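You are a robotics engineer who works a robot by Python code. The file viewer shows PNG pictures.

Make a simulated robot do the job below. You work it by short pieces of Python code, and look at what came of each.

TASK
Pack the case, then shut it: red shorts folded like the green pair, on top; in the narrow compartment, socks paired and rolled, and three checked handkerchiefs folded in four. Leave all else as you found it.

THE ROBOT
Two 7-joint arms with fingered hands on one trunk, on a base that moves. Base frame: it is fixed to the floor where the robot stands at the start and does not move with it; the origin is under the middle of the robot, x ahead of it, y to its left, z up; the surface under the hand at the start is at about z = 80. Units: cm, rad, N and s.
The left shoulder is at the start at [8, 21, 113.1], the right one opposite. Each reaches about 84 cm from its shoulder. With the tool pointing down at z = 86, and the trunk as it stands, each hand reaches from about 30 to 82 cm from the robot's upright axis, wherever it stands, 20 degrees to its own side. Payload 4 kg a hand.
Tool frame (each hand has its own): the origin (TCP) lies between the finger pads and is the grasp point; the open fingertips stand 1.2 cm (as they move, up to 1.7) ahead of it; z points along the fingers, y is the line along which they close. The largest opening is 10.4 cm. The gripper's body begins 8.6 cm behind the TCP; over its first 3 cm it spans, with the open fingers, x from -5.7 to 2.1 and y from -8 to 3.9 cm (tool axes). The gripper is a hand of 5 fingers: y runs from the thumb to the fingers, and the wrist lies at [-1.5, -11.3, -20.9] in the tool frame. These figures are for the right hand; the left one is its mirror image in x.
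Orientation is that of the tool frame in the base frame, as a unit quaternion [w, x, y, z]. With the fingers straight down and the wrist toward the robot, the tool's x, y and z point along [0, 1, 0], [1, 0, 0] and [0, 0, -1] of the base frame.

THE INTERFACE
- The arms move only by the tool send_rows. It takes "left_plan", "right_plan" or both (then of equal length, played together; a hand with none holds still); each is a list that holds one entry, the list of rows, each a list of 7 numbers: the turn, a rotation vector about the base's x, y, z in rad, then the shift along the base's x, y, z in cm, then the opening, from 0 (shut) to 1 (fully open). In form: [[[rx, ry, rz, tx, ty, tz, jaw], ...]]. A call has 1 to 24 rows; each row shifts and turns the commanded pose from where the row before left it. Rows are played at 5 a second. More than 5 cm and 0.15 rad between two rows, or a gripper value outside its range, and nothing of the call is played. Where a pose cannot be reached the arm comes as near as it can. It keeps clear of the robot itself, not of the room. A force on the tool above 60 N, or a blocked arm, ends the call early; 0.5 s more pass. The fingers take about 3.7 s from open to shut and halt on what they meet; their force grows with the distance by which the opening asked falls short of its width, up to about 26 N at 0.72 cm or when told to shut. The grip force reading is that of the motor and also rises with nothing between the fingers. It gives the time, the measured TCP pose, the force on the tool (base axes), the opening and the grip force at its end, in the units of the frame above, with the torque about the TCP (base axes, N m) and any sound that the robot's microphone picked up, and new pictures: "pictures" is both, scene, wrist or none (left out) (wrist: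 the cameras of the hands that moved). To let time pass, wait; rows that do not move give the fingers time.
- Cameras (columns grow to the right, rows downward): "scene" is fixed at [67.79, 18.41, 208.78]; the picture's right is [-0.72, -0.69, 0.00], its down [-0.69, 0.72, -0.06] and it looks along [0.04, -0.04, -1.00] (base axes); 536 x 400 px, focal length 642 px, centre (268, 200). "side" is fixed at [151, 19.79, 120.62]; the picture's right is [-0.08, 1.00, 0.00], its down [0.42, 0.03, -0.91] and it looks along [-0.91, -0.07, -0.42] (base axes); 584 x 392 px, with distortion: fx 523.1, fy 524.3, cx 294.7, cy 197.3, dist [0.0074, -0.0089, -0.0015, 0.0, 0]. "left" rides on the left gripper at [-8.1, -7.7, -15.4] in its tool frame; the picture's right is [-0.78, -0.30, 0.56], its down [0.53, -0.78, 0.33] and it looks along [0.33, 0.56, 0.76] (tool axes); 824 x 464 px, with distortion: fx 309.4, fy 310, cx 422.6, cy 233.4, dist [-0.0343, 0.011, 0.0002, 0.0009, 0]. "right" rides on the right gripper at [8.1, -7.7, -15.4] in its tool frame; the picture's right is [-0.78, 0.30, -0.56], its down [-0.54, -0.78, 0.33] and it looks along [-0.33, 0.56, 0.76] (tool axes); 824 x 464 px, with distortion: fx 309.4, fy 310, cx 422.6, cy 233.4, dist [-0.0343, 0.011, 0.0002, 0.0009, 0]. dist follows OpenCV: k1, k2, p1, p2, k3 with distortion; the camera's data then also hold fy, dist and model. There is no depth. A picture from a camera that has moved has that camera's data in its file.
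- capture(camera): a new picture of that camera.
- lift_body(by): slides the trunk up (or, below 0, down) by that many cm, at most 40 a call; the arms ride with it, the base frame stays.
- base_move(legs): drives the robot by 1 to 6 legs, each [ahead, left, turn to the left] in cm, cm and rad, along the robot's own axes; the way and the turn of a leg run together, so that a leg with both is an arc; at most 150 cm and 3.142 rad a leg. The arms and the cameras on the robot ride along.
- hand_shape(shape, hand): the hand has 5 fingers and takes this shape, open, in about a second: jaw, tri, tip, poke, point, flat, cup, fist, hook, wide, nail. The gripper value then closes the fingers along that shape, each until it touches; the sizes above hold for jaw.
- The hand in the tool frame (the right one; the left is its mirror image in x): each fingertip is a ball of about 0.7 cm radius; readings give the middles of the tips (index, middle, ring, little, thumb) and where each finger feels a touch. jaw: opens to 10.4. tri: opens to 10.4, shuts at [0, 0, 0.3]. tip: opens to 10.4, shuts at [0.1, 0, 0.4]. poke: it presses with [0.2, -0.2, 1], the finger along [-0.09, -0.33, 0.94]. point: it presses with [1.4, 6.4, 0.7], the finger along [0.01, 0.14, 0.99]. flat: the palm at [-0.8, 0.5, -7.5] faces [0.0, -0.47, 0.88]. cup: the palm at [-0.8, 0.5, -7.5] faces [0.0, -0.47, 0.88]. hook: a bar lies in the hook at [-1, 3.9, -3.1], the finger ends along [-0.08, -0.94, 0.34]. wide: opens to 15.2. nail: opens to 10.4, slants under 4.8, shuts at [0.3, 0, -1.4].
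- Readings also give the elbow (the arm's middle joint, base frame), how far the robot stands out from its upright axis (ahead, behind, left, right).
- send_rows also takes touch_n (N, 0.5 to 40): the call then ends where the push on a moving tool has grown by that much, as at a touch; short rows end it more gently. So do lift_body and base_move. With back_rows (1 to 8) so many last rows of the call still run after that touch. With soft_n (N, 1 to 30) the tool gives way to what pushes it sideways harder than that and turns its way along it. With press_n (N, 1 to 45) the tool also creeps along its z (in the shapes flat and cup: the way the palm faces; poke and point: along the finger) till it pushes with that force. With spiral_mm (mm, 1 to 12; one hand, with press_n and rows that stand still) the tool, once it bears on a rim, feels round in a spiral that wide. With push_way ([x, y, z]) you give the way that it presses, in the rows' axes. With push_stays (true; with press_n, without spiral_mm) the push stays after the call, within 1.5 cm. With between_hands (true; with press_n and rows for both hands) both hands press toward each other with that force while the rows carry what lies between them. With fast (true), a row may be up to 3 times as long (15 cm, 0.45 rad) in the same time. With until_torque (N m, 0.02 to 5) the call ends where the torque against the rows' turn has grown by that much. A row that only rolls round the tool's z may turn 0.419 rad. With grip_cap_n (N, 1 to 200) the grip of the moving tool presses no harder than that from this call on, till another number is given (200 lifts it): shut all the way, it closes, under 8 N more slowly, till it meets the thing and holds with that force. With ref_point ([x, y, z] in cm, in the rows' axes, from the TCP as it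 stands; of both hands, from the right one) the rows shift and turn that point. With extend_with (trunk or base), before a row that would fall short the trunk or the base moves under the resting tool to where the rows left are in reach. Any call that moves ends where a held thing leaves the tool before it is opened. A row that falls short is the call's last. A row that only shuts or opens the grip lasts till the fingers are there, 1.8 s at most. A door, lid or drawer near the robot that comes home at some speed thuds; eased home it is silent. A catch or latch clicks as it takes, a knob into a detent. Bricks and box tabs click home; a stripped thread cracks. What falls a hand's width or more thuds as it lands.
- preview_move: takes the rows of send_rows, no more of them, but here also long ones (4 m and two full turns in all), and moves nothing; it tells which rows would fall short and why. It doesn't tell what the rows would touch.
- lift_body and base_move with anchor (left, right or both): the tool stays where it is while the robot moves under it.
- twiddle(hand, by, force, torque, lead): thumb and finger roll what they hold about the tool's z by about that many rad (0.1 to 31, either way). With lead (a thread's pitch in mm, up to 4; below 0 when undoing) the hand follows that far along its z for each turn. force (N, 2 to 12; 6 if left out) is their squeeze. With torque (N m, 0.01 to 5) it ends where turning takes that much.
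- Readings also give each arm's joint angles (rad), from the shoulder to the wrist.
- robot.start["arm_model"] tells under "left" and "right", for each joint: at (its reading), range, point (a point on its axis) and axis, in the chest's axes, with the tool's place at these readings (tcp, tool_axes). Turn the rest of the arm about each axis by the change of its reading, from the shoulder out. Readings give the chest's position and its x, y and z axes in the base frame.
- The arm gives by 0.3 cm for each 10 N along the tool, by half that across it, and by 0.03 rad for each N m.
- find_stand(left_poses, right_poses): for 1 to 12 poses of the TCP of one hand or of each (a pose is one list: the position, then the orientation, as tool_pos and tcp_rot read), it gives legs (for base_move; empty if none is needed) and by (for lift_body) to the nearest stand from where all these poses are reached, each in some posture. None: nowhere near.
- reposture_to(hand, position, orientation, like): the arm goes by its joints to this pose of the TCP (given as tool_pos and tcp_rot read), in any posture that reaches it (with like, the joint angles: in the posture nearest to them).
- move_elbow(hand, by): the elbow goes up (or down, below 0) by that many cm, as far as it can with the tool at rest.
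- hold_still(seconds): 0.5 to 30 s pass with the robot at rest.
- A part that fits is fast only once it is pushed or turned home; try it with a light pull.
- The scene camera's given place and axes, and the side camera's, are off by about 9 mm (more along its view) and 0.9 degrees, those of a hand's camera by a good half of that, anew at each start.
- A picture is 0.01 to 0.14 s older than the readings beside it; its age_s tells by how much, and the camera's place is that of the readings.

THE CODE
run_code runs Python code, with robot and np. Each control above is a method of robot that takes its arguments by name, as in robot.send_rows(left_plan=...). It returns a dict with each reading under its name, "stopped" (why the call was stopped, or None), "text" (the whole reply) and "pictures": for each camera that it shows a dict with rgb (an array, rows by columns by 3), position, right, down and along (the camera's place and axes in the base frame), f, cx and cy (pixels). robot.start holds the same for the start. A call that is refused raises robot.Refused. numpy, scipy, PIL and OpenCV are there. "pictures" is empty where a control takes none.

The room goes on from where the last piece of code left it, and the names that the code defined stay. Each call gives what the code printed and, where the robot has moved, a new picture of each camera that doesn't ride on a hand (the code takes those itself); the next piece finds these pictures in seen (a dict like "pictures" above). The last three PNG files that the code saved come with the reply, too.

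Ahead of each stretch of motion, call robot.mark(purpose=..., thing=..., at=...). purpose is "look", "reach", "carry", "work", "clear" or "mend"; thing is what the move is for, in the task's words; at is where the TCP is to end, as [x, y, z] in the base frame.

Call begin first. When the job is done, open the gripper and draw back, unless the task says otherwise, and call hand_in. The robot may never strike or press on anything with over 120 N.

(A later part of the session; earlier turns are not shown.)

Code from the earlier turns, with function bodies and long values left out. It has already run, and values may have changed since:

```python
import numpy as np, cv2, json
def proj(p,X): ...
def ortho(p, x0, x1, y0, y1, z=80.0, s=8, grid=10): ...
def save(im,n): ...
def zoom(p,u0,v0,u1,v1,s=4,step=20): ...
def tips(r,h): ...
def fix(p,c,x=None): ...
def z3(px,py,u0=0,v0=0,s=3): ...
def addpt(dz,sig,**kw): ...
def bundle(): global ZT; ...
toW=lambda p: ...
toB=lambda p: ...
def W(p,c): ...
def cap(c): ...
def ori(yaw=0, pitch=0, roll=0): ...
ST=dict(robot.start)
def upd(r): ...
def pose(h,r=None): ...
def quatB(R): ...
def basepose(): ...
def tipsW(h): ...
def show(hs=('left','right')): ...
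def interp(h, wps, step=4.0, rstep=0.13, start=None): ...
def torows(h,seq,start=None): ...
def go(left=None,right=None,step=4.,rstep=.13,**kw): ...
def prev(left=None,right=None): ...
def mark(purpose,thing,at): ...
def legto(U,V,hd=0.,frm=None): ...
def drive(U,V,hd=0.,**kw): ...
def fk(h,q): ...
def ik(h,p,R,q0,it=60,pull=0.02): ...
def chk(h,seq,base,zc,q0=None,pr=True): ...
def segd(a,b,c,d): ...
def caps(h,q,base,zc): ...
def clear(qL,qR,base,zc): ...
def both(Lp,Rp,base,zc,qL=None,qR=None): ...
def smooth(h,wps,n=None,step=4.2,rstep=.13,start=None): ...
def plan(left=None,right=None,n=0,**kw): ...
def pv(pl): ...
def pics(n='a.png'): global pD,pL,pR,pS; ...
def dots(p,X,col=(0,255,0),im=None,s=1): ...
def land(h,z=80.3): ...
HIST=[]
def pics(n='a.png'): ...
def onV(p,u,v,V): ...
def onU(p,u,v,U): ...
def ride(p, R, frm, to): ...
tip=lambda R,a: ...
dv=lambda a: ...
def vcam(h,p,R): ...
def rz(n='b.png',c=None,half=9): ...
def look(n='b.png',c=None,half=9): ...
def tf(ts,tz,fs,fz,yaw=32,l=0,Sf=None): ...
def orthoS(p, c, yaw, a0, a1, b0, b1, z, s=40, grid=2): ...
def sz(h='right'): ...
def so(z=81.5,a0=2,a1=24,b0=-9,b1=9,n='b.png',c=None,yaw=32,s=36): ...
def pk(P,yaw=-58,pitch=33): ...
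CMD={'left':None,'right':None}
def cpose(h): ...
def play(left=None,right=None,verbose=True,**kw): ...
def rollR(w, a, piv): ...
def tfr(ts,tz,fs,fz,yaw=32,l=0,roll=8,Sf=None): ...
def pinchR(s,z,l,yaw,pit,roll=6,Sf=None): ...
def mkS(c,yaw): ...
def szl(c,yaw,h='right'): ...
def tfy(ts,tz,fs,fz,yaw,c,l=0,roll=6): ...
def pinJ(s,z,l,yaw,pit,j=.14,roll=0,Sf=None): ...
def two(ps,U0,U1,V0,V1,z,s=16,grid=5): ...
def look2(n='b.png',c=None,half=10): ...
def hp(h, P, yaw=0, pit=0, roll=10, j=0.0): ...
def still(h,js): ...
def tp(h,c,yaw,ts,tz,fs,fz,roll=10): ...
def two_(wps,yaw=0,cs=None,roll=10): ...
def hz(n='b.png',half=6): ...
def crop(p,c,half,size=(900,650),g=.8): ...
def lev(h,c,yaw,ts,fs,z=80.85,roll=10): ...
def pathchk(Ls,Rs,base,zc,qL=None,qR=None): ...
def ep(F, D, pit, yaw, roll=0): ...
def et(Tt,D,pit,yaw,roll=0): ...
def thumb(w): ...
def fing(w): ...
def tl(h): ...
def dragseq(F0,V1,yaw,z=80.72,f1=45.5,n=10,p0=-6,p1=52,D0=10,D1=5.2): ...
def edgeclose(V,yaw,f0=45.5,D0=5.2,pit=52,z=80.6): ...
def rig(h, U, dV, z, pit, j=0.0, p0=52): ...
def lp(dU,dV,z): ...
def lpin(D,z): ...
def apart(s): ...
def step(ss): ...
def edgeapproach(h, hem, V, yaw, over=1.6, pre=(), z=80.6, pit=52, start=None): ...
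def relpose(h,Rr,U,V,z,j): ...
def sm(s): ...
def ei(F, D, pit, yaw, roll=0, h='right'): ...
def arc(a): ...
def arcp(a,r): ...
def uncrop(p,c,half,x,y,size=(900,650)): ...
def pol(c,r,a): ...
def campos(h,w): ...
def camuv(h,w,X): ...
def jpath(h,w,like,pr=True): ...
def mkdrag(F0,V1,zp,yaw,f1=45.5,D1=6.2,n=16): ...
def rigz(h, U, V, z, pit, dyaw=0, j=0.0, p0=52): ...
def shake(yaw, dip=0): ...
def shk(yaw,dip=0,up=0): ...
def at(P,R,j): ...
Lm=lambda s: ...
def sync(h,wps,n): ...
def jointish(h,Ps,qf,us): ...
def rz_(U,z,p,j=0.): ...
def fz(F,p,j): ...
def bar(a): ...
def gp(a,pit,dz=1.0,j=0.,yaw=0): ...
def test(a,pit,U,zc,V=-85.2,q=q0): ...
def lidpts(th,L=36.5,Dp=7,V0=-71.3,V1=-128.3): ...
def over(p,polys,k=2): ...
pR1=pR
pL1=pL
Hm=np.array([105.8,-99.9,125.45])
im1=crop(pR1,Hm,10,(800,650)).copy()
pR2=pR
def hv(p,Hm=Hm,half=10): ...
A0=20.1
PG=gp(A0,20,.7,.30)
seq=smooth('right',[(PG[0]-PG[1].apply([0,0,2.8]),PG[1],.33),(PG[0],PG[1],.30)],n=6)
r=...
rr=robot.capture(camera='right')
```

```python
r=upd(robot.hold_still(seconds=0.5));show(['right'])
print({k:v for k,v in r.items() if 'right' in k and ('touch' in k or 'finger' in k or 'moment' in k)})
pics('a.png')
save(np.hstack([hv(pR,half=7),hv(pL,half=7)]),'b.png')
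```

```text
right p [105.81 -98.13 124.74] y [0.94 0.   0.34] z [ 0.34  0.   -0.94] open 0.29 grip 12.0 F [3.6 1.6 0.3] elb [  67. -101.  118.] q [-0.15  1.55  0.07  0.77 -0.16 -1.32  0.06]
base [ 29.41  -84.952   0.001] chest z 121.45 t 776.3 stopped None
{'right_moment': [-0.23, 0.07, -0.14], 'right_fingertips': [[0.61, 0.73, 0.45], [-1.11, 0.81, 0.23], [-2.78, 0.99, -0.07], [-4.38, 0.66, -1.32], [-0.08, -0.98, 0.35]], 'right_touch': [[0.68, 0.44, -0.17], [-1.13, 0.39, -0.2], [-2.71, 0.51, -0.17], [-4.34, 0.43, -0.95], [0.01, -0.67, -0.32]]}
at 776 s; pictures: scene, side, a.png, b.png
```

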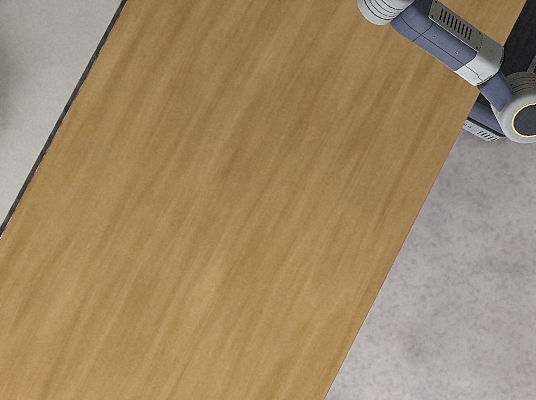

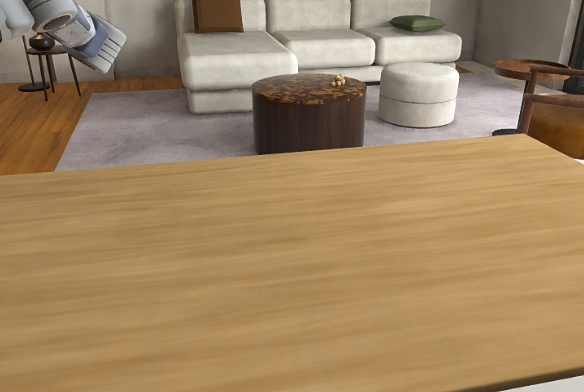

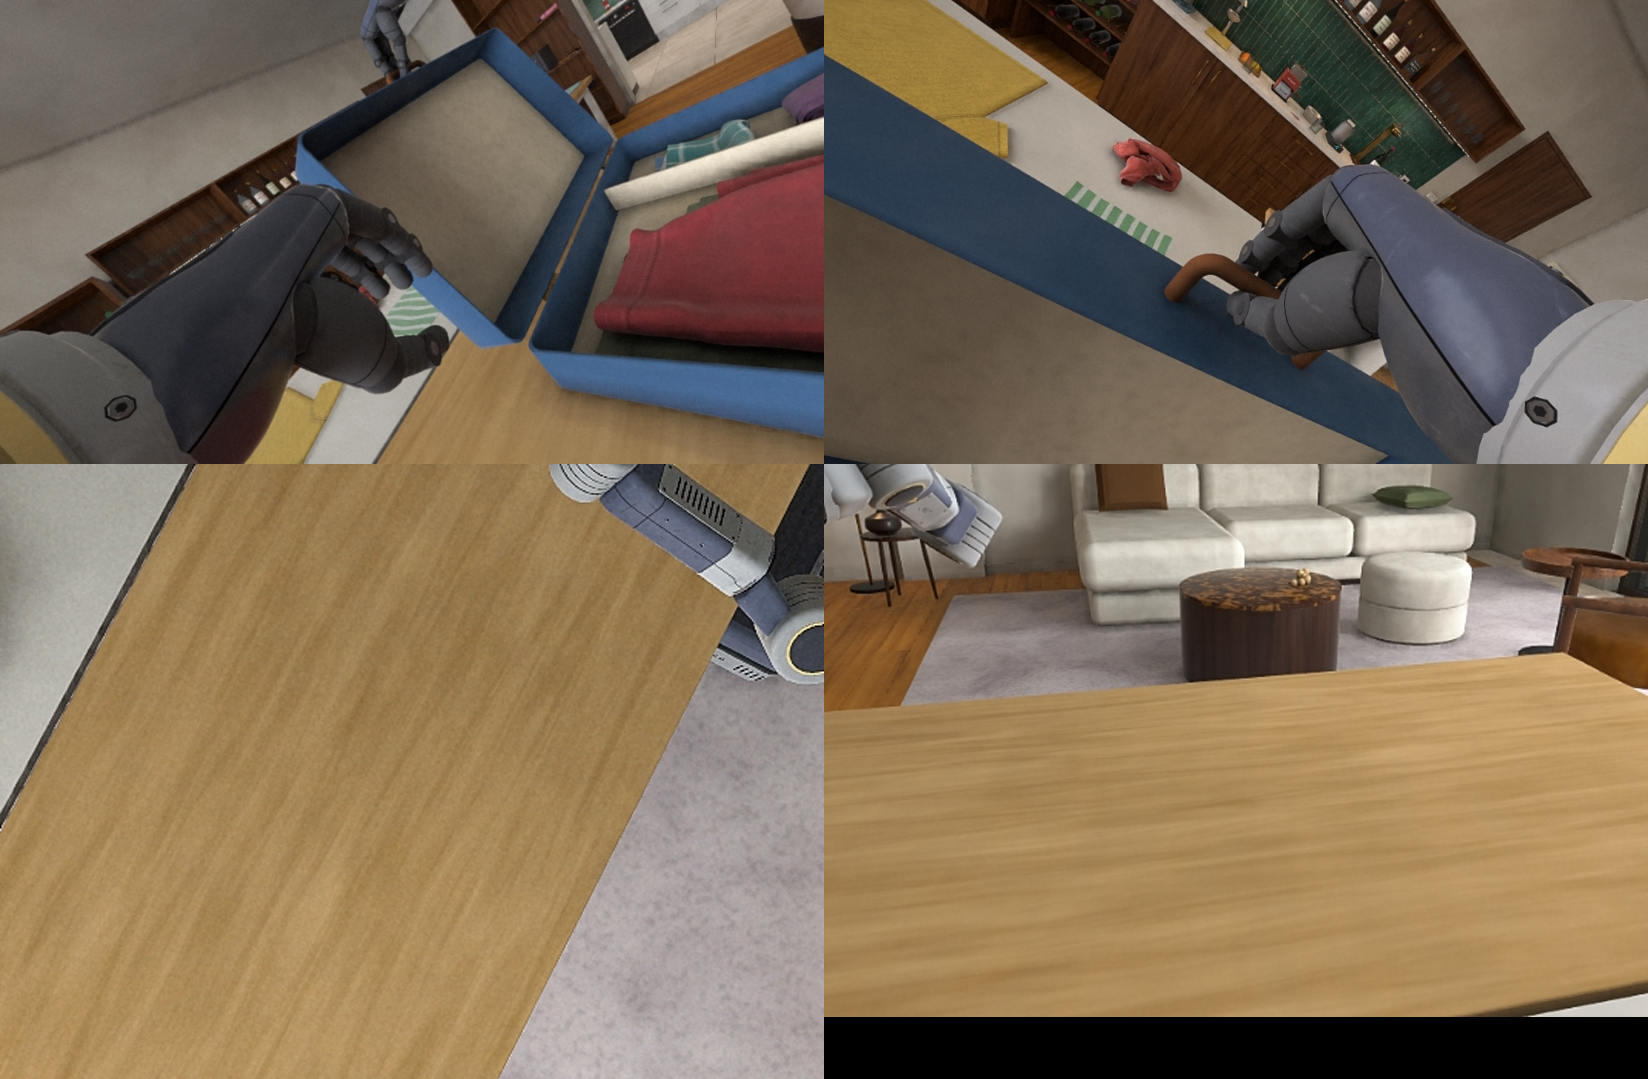

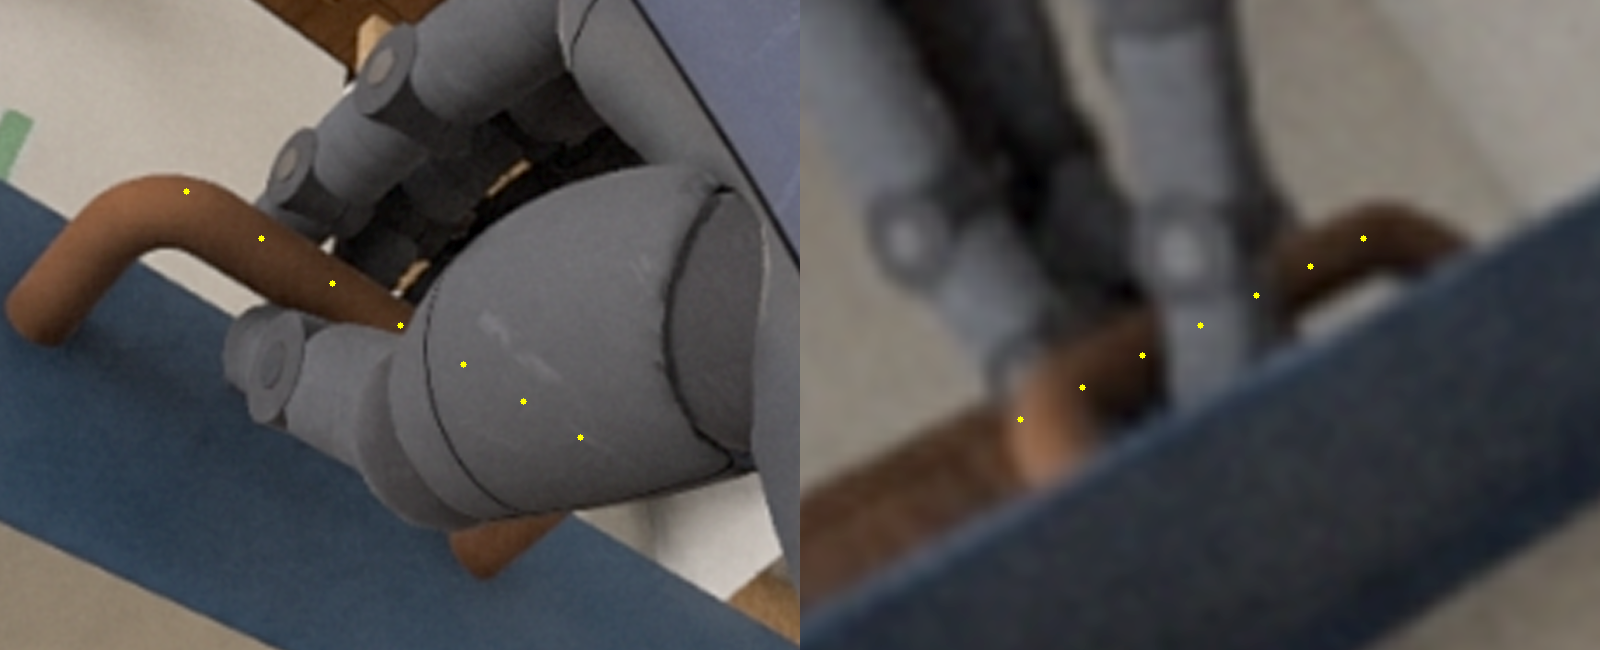

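```python
AE=-84.6
def pitf(a): return 20+(A0-a)/(A0-AE)*31
def arc(a0,a1,n,ease=False):
    s=np.linspace(0,1,n+1)[1:]
    if ease: s=0.5*s+0.5*(3*s**2-2*s**3)
    return [gp(a0+(a1-a0)*u,pitf(a0+(a1-a0)*u),.65,0.) for u in s]
b1=basepose()
chk('right',arc(A0,-30,8),b1,121.5)
for Ue in (-3,0):
    print(Ue);chk('right',arc(-18,AE,9),np.array([Ue,-85,0]),121.5)
pv({'right':arc(A0,-27,16,True)});
```

```text
right [101.6 -98.1 126.1] err 0.0 0.00 marg 0.56 elb [  66. -100.  117.] [-0.21  1.49  0.13  1.   -0.24 -1.45  0.02]
right [ 97.3 -98.1 127. ] err 0.0 0.00 marg 0.47 elb [ 65. -95. 115.] [-0.36  1.44  0.32  1.24 -0.42 -1.53 -0.12]
right [ 92.9 -98.1 127.3] err 0.0 0.00 marg 0.52 elb [ 60. -87. 118.] [-0.65  1.51  0.65  1.45 -0.75 -1.49 -0.39]
right [ 88.5 -98.1 127.2] err 0.0 0.00 marg 0.57 elb [ 55. -82. 121.] [-0.88  1.6   0.83  1.65 -0.95 -1.4  -0.58]
right [ 84.2 -98.1 126.6] err 0.0 0.00 marg 0.56 elb [ 51. -80. 121.] [-1.03  1.6   0.84  1.84 -1.01 -1.4  -0.68]
right [ 79.9 -98.1 125.5] err 0.0 0.00 marg 0.54 elb [ 48. -78. 120.] [-1.15  1.57  0.82  2.02 -1.04 -1.41 -0.75]
right [ 75.8 -98.1 123.9] err 0.0 0.00 marg 0.37 elb [ 45. -77. 118.] [-1.25  1.51  0.79  2.2  -1.06 -1.43 -0.79]
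right [ 71.9 -98.1 122. ] err 0.0 0.00 marg 0.20 elb [ 42. -77. 114.] [-1.35  1.4   0.73  2.37 -1.07 -1.47 -0.79]
-3
right [ 74.7 -98.1 123.5] err 0.0 0.00 marg 0.81 elb [  33. -101.  113.] [-0.16  1.36  0.07  0.97 -0.18 -1.09  0.07]
right [ 70.2 -98.1 120.9] err 0.0 0.00 marg 0.84 elb [  31. -100.  107.] [-0.21  1.16  0.1   1.28 -0.2  -1.17  0.04]
right [ 66.  -98.1 117.8] err 0.0 0.00 marg 0.83 elb [  27. -100.  102.] [-0.26  0.97  0.14  1.53 -0.22 -1.18  0.02]
right [ 62.3 -98.1 114.2] err 0.0 0.00 marg 0.84 elb [  23. -100.   98.] [-0.32  0.77  0.18  1.72 -0.23 -1.13  0.02]
right [ 59.  -98.1 110.2] err 0.0 0.00 marg 0.70 elb [  18. -101.   95.] [-0.37  0.56  0.21  1.86 -0.24 -1.02  0.05]
right [ 56.4 -98.1 105.8] err 0.0 0.00 marg 0.63 elb [  12. -102.   92.] [-0.41  0.34  0.22  1.94 -0.28 -0.85  0.14]
right [ 54.3 -98.1 101. ] err 0.0 0.00 marg 0.63 elb [   6. -105.   91.] [-0.46  0.13  0.23  1.94 -0.38 -0.64  0.31]
right [ 52.8 -98.1  96. ] err 0.0 0.00 marg 0.70 elb [   2. -107.   91.] [-0.48 -0.02  0.23  1.87 -0.65 -0.44  0.62]
right [ 52.  -98.1  90.9] err 0.0 0.00 marg 0.83 elb [  -0. -108.   91.] [-0.42 -0.11  0.14  1.74 -1.23 -0.3   1.24]
0
right [ 74.7 -98.1 123.5] err 0.0 0.00 marg 0.81 elb [  35. -101.  111.] [-0.19  1.29  0.08  1.14 -0.19 -1.19  0.05]
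right [ 70.2 -98.1 120.9] err 0.0 0.00 marg 0.76 elb [ 33. -99. 106.] [-0.25  1.1   0.14  1.42 -0.23 -1.25  0.01]
right [ 66.  -98.1 117.8] err 0.0 0.00 marg 0.76 elb [ 29. -98. 101.] [-0.33  0.92  0.2   1.66 -0.25 -1.25 -0.02]
right [ 62.3 -98.1 114.2] err 0.0 0.00 marg 0.72 elb [ 25. -98.  97.] [-0.4   0.72  0.26  1.84 -0.26 -1.19 -0.02]
right [ 59.  -98.1 110.2] err 0.0 0.00 marg 0.59 elb [  19. -100.   94.] [-0.46  0.5   0.29  1.97 -0.26 -1.06  0.03]
right [ 56.4 -98.1 105.8] err 0.0 0.00 marg 0.52 elb [  13. -103.   92.] [-0.52  0.26  0.31  2.04 -0.3  -0.88  0.15]
right [ 54.3 -98.1 101. ] err 0.0 0.00 marg 0.53 elb [   7. -106.   91.] [-0.56  0.03  0.3   2.04 -0.44 -0.66  0.37]
right [ 52.8 -98.1  96. ] err 0.0 0.00 marg 0.61 elb [   3. -109.   92.] [-0.55 -0.13  0.24  1.96 -0.75 -0.46  0.75]
right [ 52.  -98.1  90.9] err 0.0 0.00 marg 0.75 elb [   0. -109.   92.] [-0.42 -0.21  0.1   1.82 -1.33 -0.33  1.35]
16 rows: every row is in reach
right fingertips at the last pose, as now bent (base frame): [[99.4, -71.9, 123.1], [99.9, -73.5, 123.2], [100.3, -75.1, 123.6], [99.9, -76.9, 124.5], [98.2, -72.9, 122.2]]
at 776 s; pictures: scene, side
```

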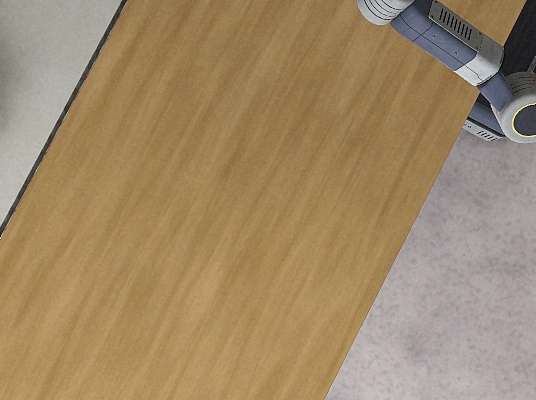

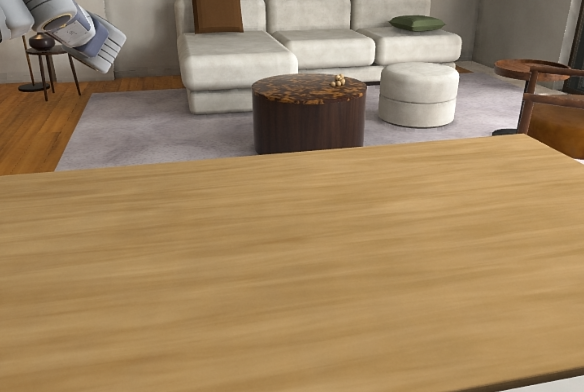

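```python
AM1=-22
mark('work','lid of the case',gp(AM1,pitf(AM1),.65)[0])
CMD['right']=None
r=play(right=arc(A0,14,4),touch_n=14)
print({k:v for k,v in r.items() if 'right' in k and ('touch' in k or 'moment' in k)})
F=np.array(ST['right_wrist_force'])
if not r['stopped'] and np.linalg.norm(F)<10:
    CMD['right']=arc(A0,14,4)[-1][:2]
    r=play(right=arc(14,AM1,16,True))
    print({k:v for k,v in r.items() if 'right' in k and ('touch' in k or 'moment' in k)})
pics('a.png')
```

```text
| right_touch: [[0.63, 0.38, -0.26], [-1.09, 0.36, -0.03], [-2.73, 0.43, -0.22], [-4.12, 0.3, -0.93], [-0.01, -0.59, -0.3]]
right p [101.73 -98.14 125.99] y [0.93 0.   0.38] z [ 0.38 -0.   -0.93] open 0.24 grip 12.3 F [ 2.3 -0.8 -7.6] elb [  66. -101.  115.] q [-0.17  1.46  0.05  1.05 -0.17 -1.47  0.05]
base [ 29.41  -84.952   0.001] chest z 121.45 t 778.4 stopped None
{'right_moment': [0.12, -0.18, -0.12], 'right_touch': [[0.63, 0.38, -0.26], [-1.09, 0.36, -0.03], [-2.73, 0.43, -0.22], [-4.12, 0.3, -0.93], [-0.01, -0.59, -0.3]]}
| right_touch: [[0.56, 0.28, -0.15], [-1.16, 0.35, 0.03], [-2.73, 0.2, -0.11], -, [-0.01, -0.81, -0.11]]
right p [ 76.9  -98.15 124.44] y [ 0.84 -0.    0.55] z [ 0.55 -0.   -0.84] open 0.14 grip 11.3 F [  4.5   1.1 -12.4] elb [ 60. -93. 106.] q [-0.51  1.13  0.16  2.19 -0.52 -2.   -0.22]
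base [ 29.41  -84.952   0.002] chest z 121.6 t 782.1 stopped None
{'right_moment': [0.23, -0.45, -0.07], 'right_touch': [[0.56, 0.28, -0.15], [-1.16, 0.35, 0.03], [-2.73, 0.2, -0.11], None, [-0.01, -0.81, -0.11]]}
at 782 s; pictures: scene, side, a.png
```

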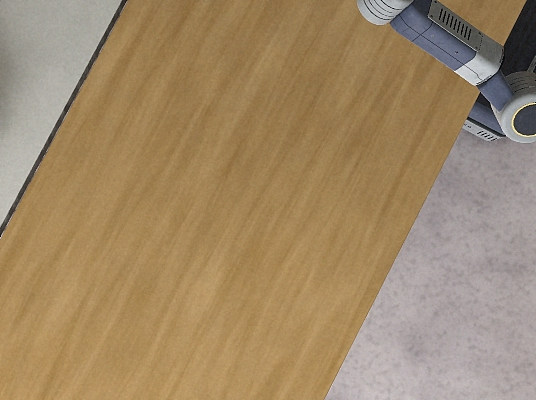

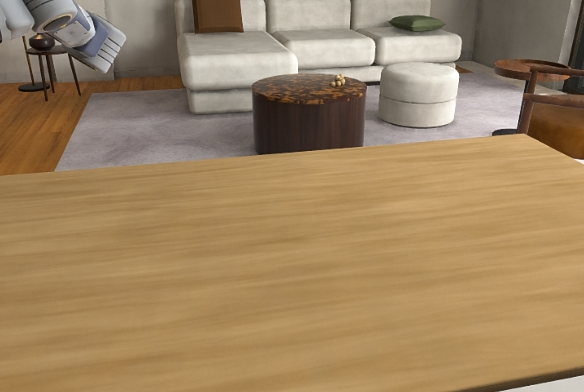

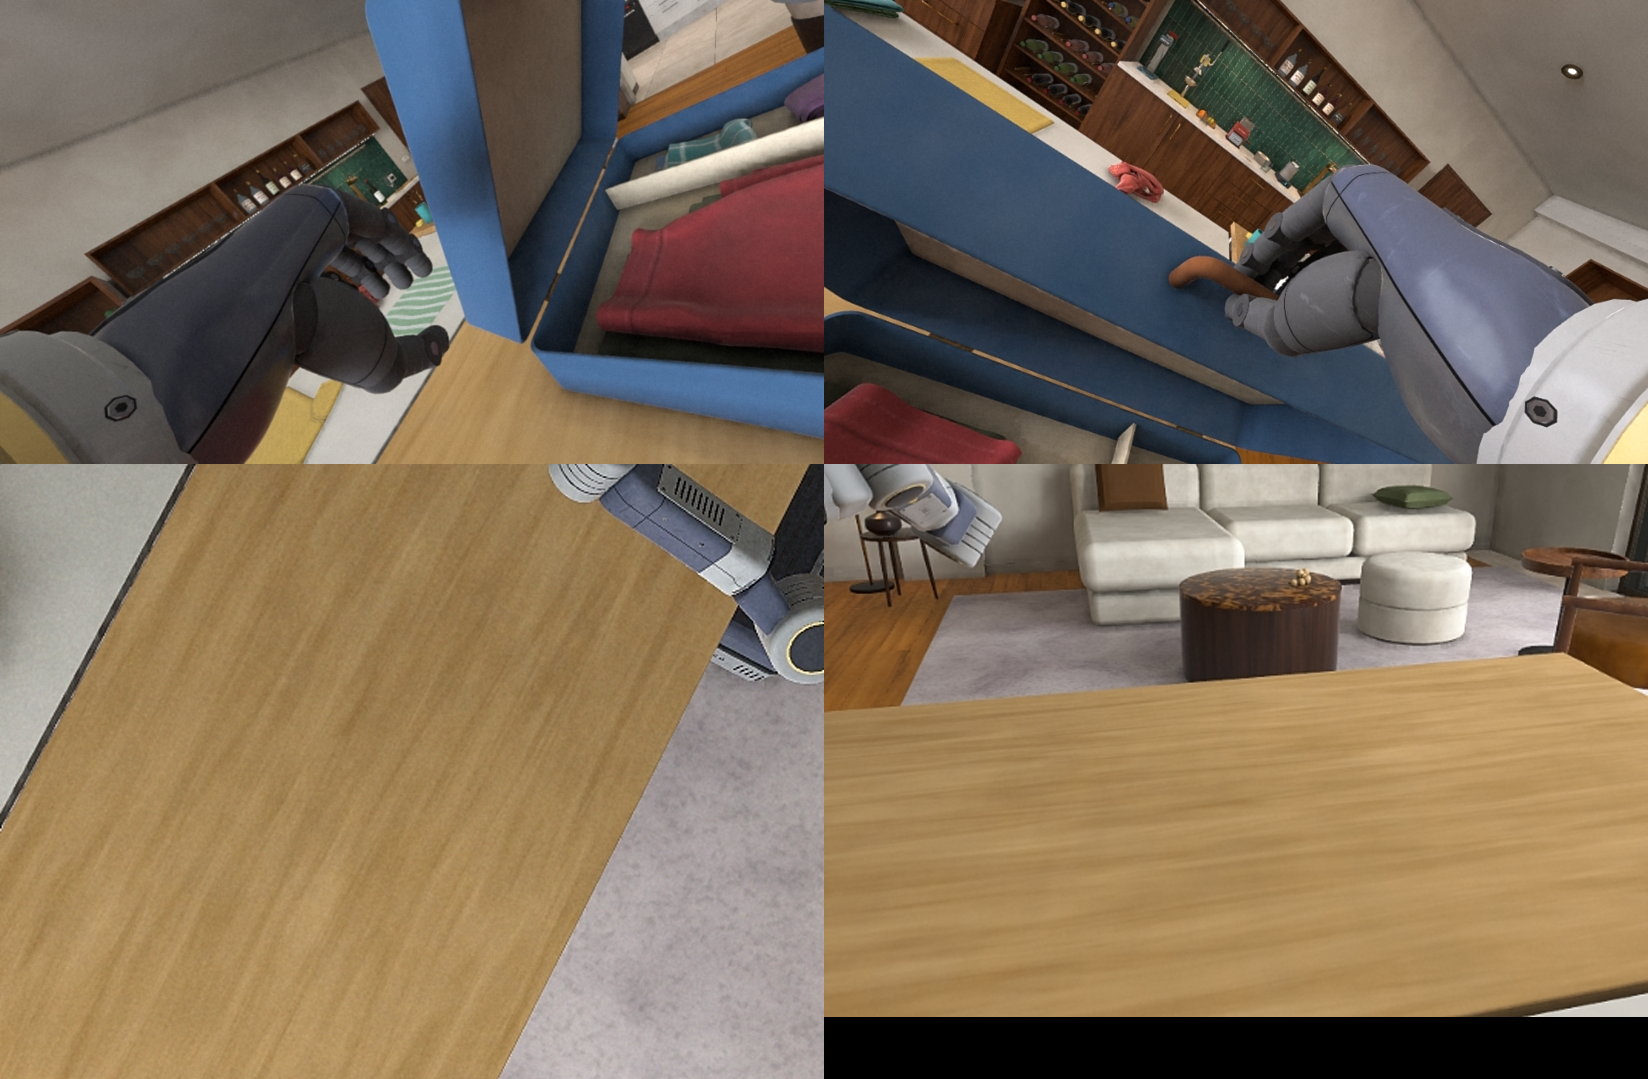

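```python
bnow=bar(AM1)
HG=np.array([92.3,87.3]);RH=40.33
aN=np.degrees(np.arctan2(bnow[0]-HG[0],bnow[2]-HG[1]));print(aN)
pN=pitf(AM1)
def pitf(a,aN=aN,pN=pN): return pN+(aN-a)/(aN-AE)*(51-pN)
def frad(a):
    F=np.array(ST['right_wrist_force']);t=np.radians(a);F=toW(F)
    return 'radial %.1f closing %.1f side %.1f'%(F[0]*np.sin(t)+F[2]*np.cos(t),-F[0]*np.cos(t)+F[2]*np.sin(t),F[1])
print(ST['right_wrist_force'],frad(aN))
CMD['right']=None
r=play(right=arc(aN,aN-2,2));aN-=2
print(frad(aN))
```

```text
-22.675818252249464
[4.0, 2.4, -12.4] radial -13.2 closing 0.6 side 1.1
| right_touch: [[0.58, 0.32, -0.17], [-1.11, 0.33, -0.01], [-2.81, 0.39, -0.15], [-4.38, 0.36, -0.87], [-0.04, -0.74, -0.35]]
right p [ 75.7  -98.11 123.72] y [ 0.84 -0.    0.55] z [ 0.55 -0.   -0.84] open 0.19 grip 12.3 F [ 2.5 -1.6 -4.8] elb [ 59. -92. 106.] q [-0.56  1.1   0.18  2.24 -0.56 -2.   -0.25]
base [ 29.41  -84.952   0.001] chest z 121.79 t 782.9 stopped None
radial -5.4 closing -0.3 side -1.6
at 783 s; pictures: scene, side
```

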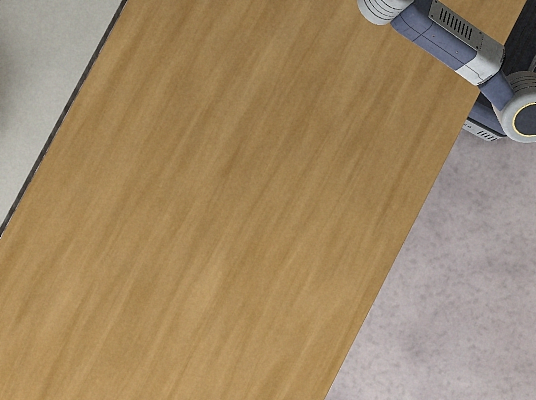

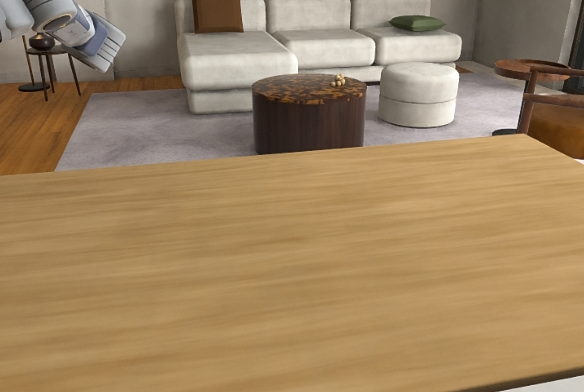

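```python
print(sorted(set((round(toW(np.array(h['st']['chest position']))[0]),round(toW(np.array(h['st']['chest position']))[1])) for h in HIST)))
out=[]
for X in ([-25,-100,0],[-25,-70,0],[-10,-110,0]):
  X=np.array(X,float);l=[]
  for i,hh in enumerate(HIST):
    for k in 'LRSD':
        p=hh[k];d=X-np.array(p['position']);c=np.dot(d,p['along'])/np.linalg.norm(d)
        if c>.5:
            u,v=proj(p,X)[0];H_,W_=p['rgb'].shape[:2]
            if 5<u<W_-5 and 5<v<H_-5 and k!='D': l.append((i,k,int(u),int(v)))
  print(X,l)
```

```text
[(-8, 8), (-6, -7), (-4, -20), (-4, -4), (-3, -21), (-3, -9), (8, 28), (17, 13), (20, -91), (20, -85), (21, -51), (22, -51), (22, -32), (22, -15), (30, -85), (30, 10), (31, 8)]
[ -25. -100.    0.] [(28, 'R', 253, 448), (32, 'R', 261, 433), (40, 'R', 254, 448), (41, 'R', 254, 448), (54, 'R', 227, 454), (58, 'R', 18, 352)]
[-25. -70.   0.] [(28, 'R', 213, 408), (32, 'R', 222, 393), (40, 'R', 214, 407), (41, 'R', 214, 407), (54, 'R', 195, 405), (58, 'R', 10, 281)]
[ -10. -110.    0.] [(4, 'L', 801, 37), (21, 'R', 563, 449), (22, 'R', 574, 447), (28, 'R', 294, 450), (32, 'R', 301, 436), (40, 'R', 295, 450), (41, 'R', 295, 449), (58, 'R', 67, 380), (70, 'R', 159, 442)]
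at 783 s; pictures: none, as the robot has not moved
```

```python
fp=[np.array(x,float) for x in [(27,-58,0),(-31,-58,0),(-31,-113,0),(27,-113,0),(27,-58,0)]]
fp2=[x+[0,0,30] for x in fp]
ims=[over(HIST[i][k],[fp,fp2],1) for i,k in [(32,'R'),(58,'R'),(4,'L'),(21,'R'),(70,'R'),(139,'L')]]
save(np.vstack([np.hstack(ims[:2]),np.hstack(ims[2:4]),np.hstack(ims[4:])]),'b.png')
```

```text
at 783 s; pictures: b.png
```

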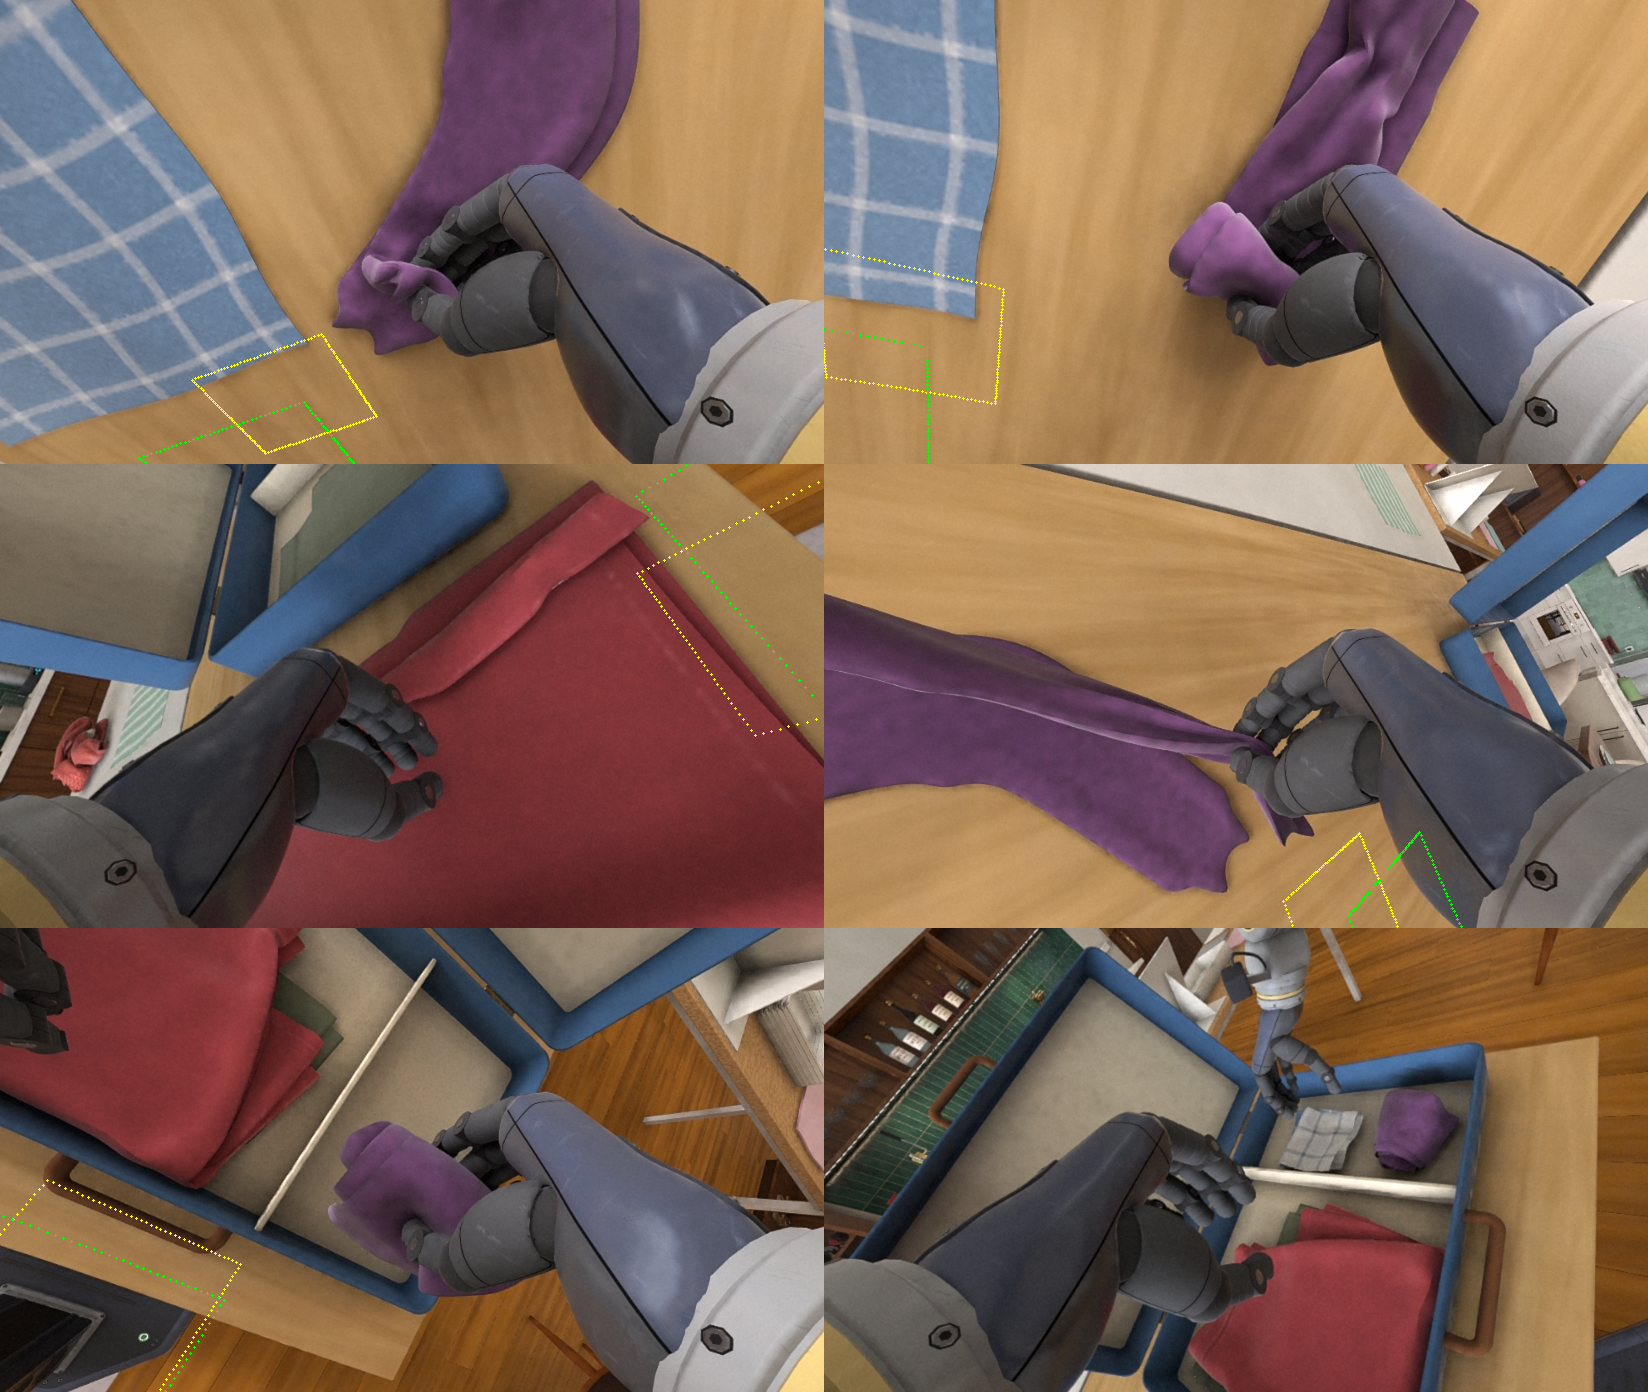

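```python
for X in ([-20,-100,70],[-20,-75,60],[-20,-100,30]):
  X=np.array(X,float);l=[]
  for i,hh in enumerate(HIST):
    for k in 'LRD':
        p=hh[k];C=np.array(p['position']);d=X-C;c=np.dot(d,p['along'])/np.linalg.norm(d)
        if c>.5:
            u,v=proj(p,X)[0];H_,W_=p['rgb'].shape[:2]
            s=(80-C[2])/d[2];Uh=C[0]+s*d[0]
            if 5<u<W_-5 and 5<v<H_-5 and Uh<44 and (k!='D' or i==0): l.append((i,k,int(u),int(v)))
  print(X,l)
fp3=[x+[0,0,70] for x in fp]
save(over(pD,[fp,fp2,fp3],2),'b.png')
```

```text
[ -20. -100.   70.] [(148, 'R', 506, 450), (149, 'R', 506, 450), (150, 'R', 506, 450)]
[-20. -75.  60.] [(0, 'D', 22, 160)]
[ -20. -100.   30.] []
at 783 s; pictures: b.png
```

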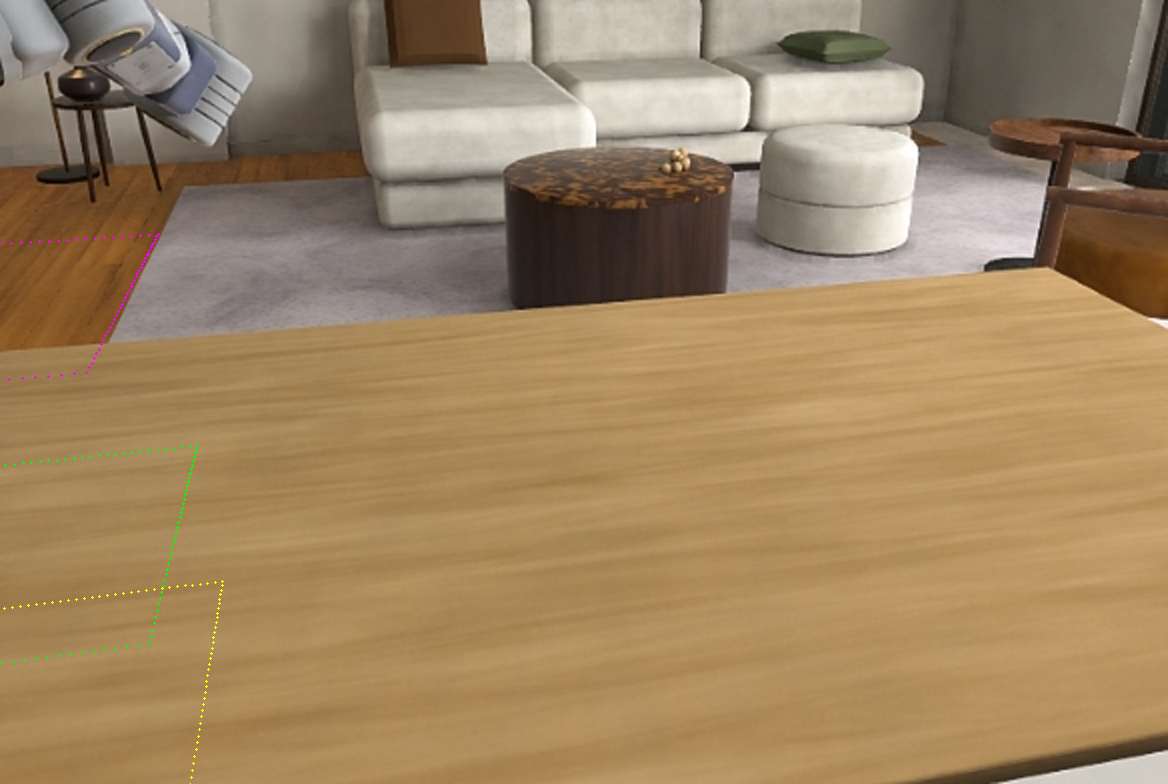

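```python
r=drive(-1,-85,0.,anchor='right')
print([l for l in r['text'].split('\n') if not any(l.startswith(k+':') for k in robot.start.keys())])
print(frad(aN))
pics('a.png')
CMD['right']=None
pv({'right':arc(aN,AE,20)});
```

```text
left p [ 51.14 -60.42 105.82] y [ 0.43 -0.63  0.64] z [ 0.36 -0.53 -0.77] open 2.98 grip 0.0 F [-0.2  0.1  0.8] elb [ 11. -39. 104.] q [ 1.33  1.   -1.19  1.54  2.09 -1.08 -1.09]
right p [ 75.46 -98.2  123.52] y [ 0.84 -0.    0.54] z [ 0.54 -0.01 -0.84] open 0.12 grip 12.3 F [ 0.5  2.4 -7.1] elb [ 34. -97. 113.] q [-0.3   1.35  0.31  1.04 -0.35 -1.13 -0.07]
base [ -1.456 -84.915  -0.007] chest z 121.46 t 789.7 stopped None
['right_touch: [[0.72, 0.39, -0.37], [-1.11, 0.28, -0.08], [-2.85, 0.39, -0.23], [-4.39, 0.4, -0.72], [0.12, -0.73, -0.48]]']
radial -6.7 closing 2.5 side 2.4
20 rows: every row is in reach
right fingertips at the last pose, as now bent (base frame): [[79.1, -78.0, 90.9], [79.6, -79.6, 91.0], [79.9, -81.3, 91.4], [79.2, -83.0, 92.0], [78.2, -78.8, 89.8]]
at 790 s; pictures: scene, side, a.png
```

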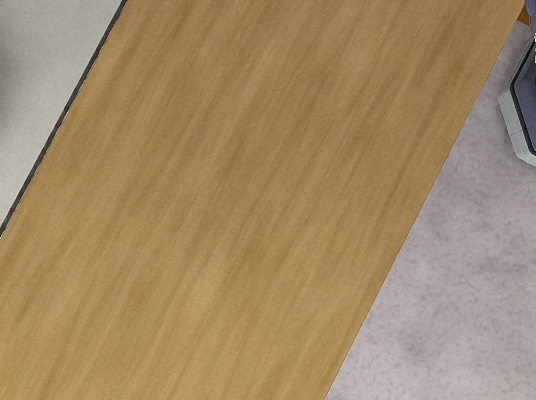

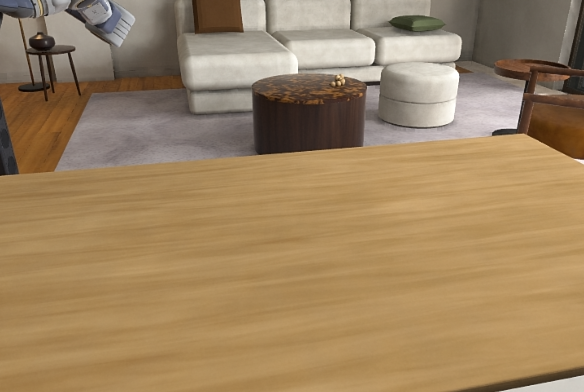

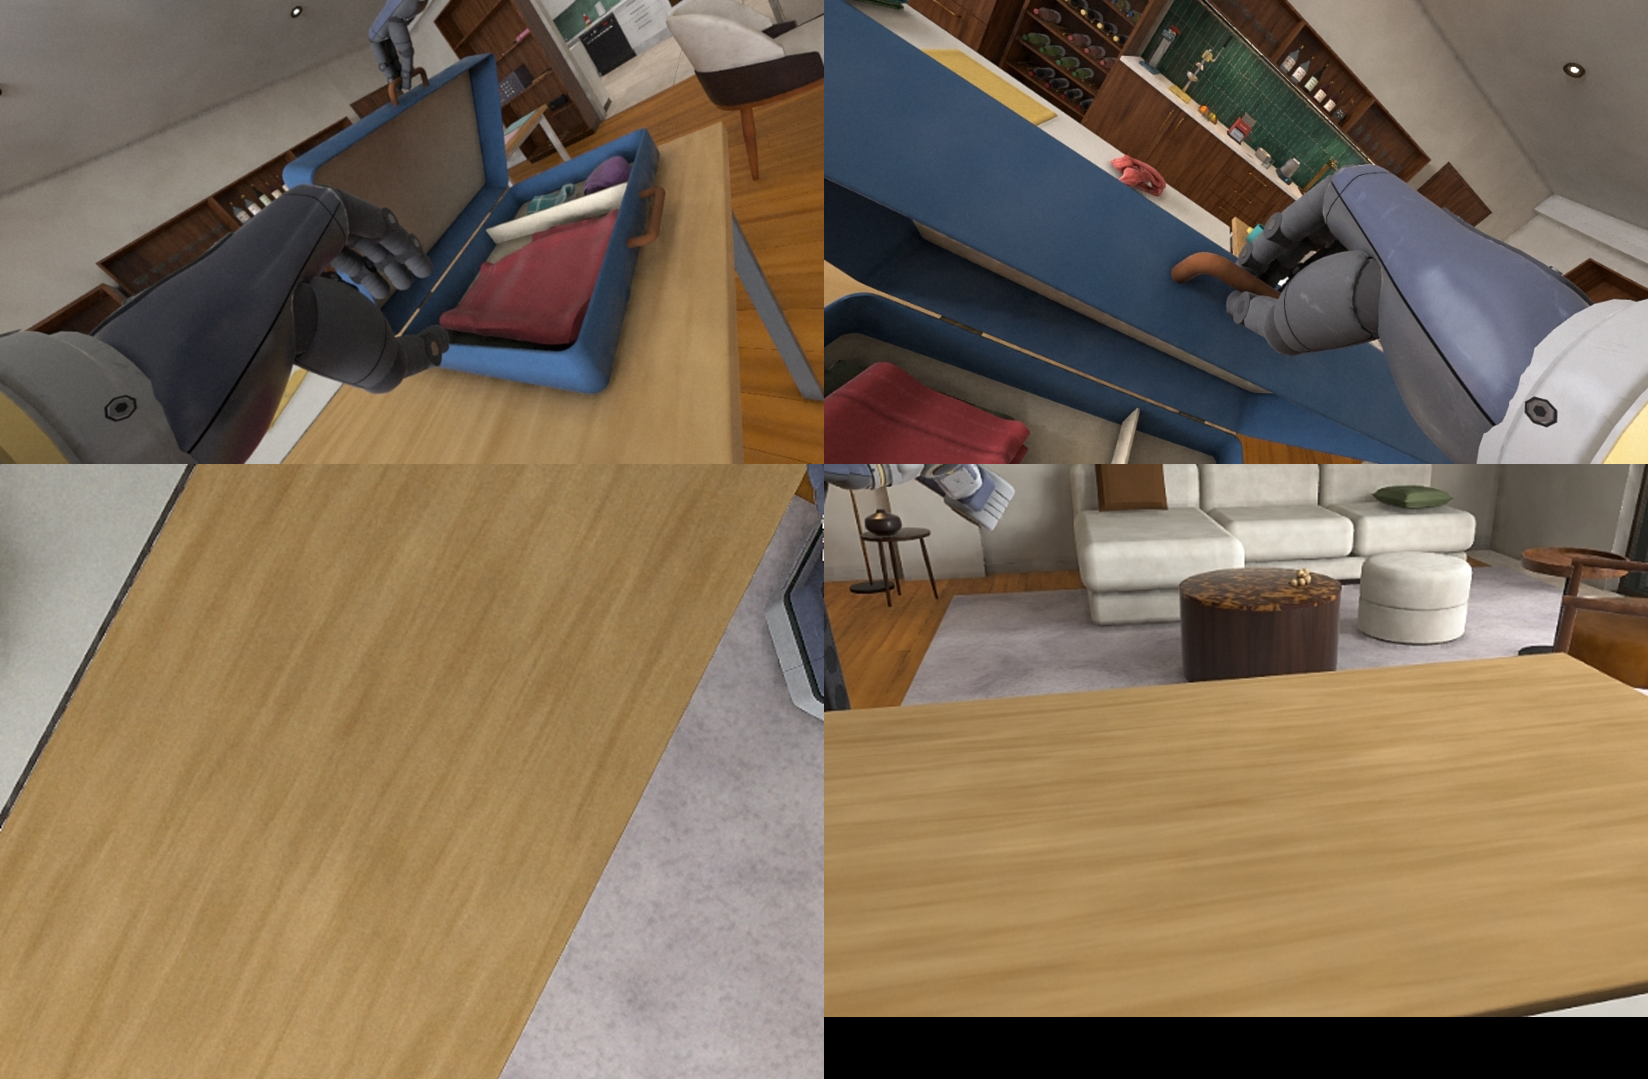

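```python
def cura():
    p,R=pose('right');b=p-R.apply([0,0,.65]);d=b[[0,2]]-HG
    return np.degrees(np.arctan2(d[0],d[1])),np.linalg.norm(d)
def fr(a):
    F=toW(np.array(ST['right_wrist_force']));t=np.radians(a);return F[0]*np.sin(t)+F[2]*np.cos(t)
def arc2(a1,r1,n,ease=True):
    global RH
    a0,r0=cura();out=[]
    s=np.linspace(0,1,n+1)[1:]
    if ease: s=0.6*s+0.4*(3*s**2-2*s**3)
    for u in s:
        RH=r0+(r1-r0)*min(1,u*2.5);a=a0+(a1-a0)*u;out.append(gp(a,pitf(a),.65,0.))
    return out
print(cura())
mark('work','lid of the case',gp(AE,51,.65)[0])
for a1,n in ((-52,10),(-76,10)):
    a,r0=cura();r1=r0+np.clip((fr(a)+1.5)/17,-.5,.5)
    CMD['right']=None
    r=play(right=arc2(a1,r1,n))
    print(cura(),frad(a1))
    if r['stopped'] or abs(fr(a1))>12: break
pics('a.png')
```

```text
(np.float64(-25.061207004800977), np.float64(40.58952993154364))
| right_touch: [[0.58, 0.41, -0.54], [-1.07, 0.22, -0.26], [-2.79, 0.27, -0.32], [-4.17, 0.33, -0.94], [-0.02, -0.74, -0.46]]
right p [ 60.69 -98.25 111.84] y [0.75 0.   0.66] z [ 0.66 -0.01 -0.75] open 0.14 grip 12.0 F [-1.5 -1.5 -0.8] elb [ 20. -98.  95.] q [-0.48  0.62  0.35  1.87 -0.25 -1.07 -0.05]
base [ -1.446 -84.918  -0.007] chest z 121.47 t 792.1 stopped None
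(np.float64(-52.00892607847175), np.float64(40.65925936940198)) radial 0.7 closing 1.6 side -1.5
| right_touch: [[0.55, 0.28, -0.52], -, [-2.83, 0.34, -0.49], [-4.16, 0.47, -1.1], [0.04, -0.64, -0.72]]
right p [ 53.29 -98.26  96.63] y [ 0.67 -0.    0.74] z [ 0.74 -0.   -0.67] open 0.19 grip 11.9 F [-1.6 -1.9 -2.1] elb [   3. -108.   91.] q [-0.63 -0.07  0.35  1.92 -0.64 -0.47  0.63]
base [ -1.444 -84.909  -0.007] chest z 121.47 t 794.5 stopped None
(np.float64(-76.1130102795269), np.float64(40.682921516854705)) radial 1.1 closing 2.4 side -1.9
at 795 s; pictures: scene, side, a.png
```

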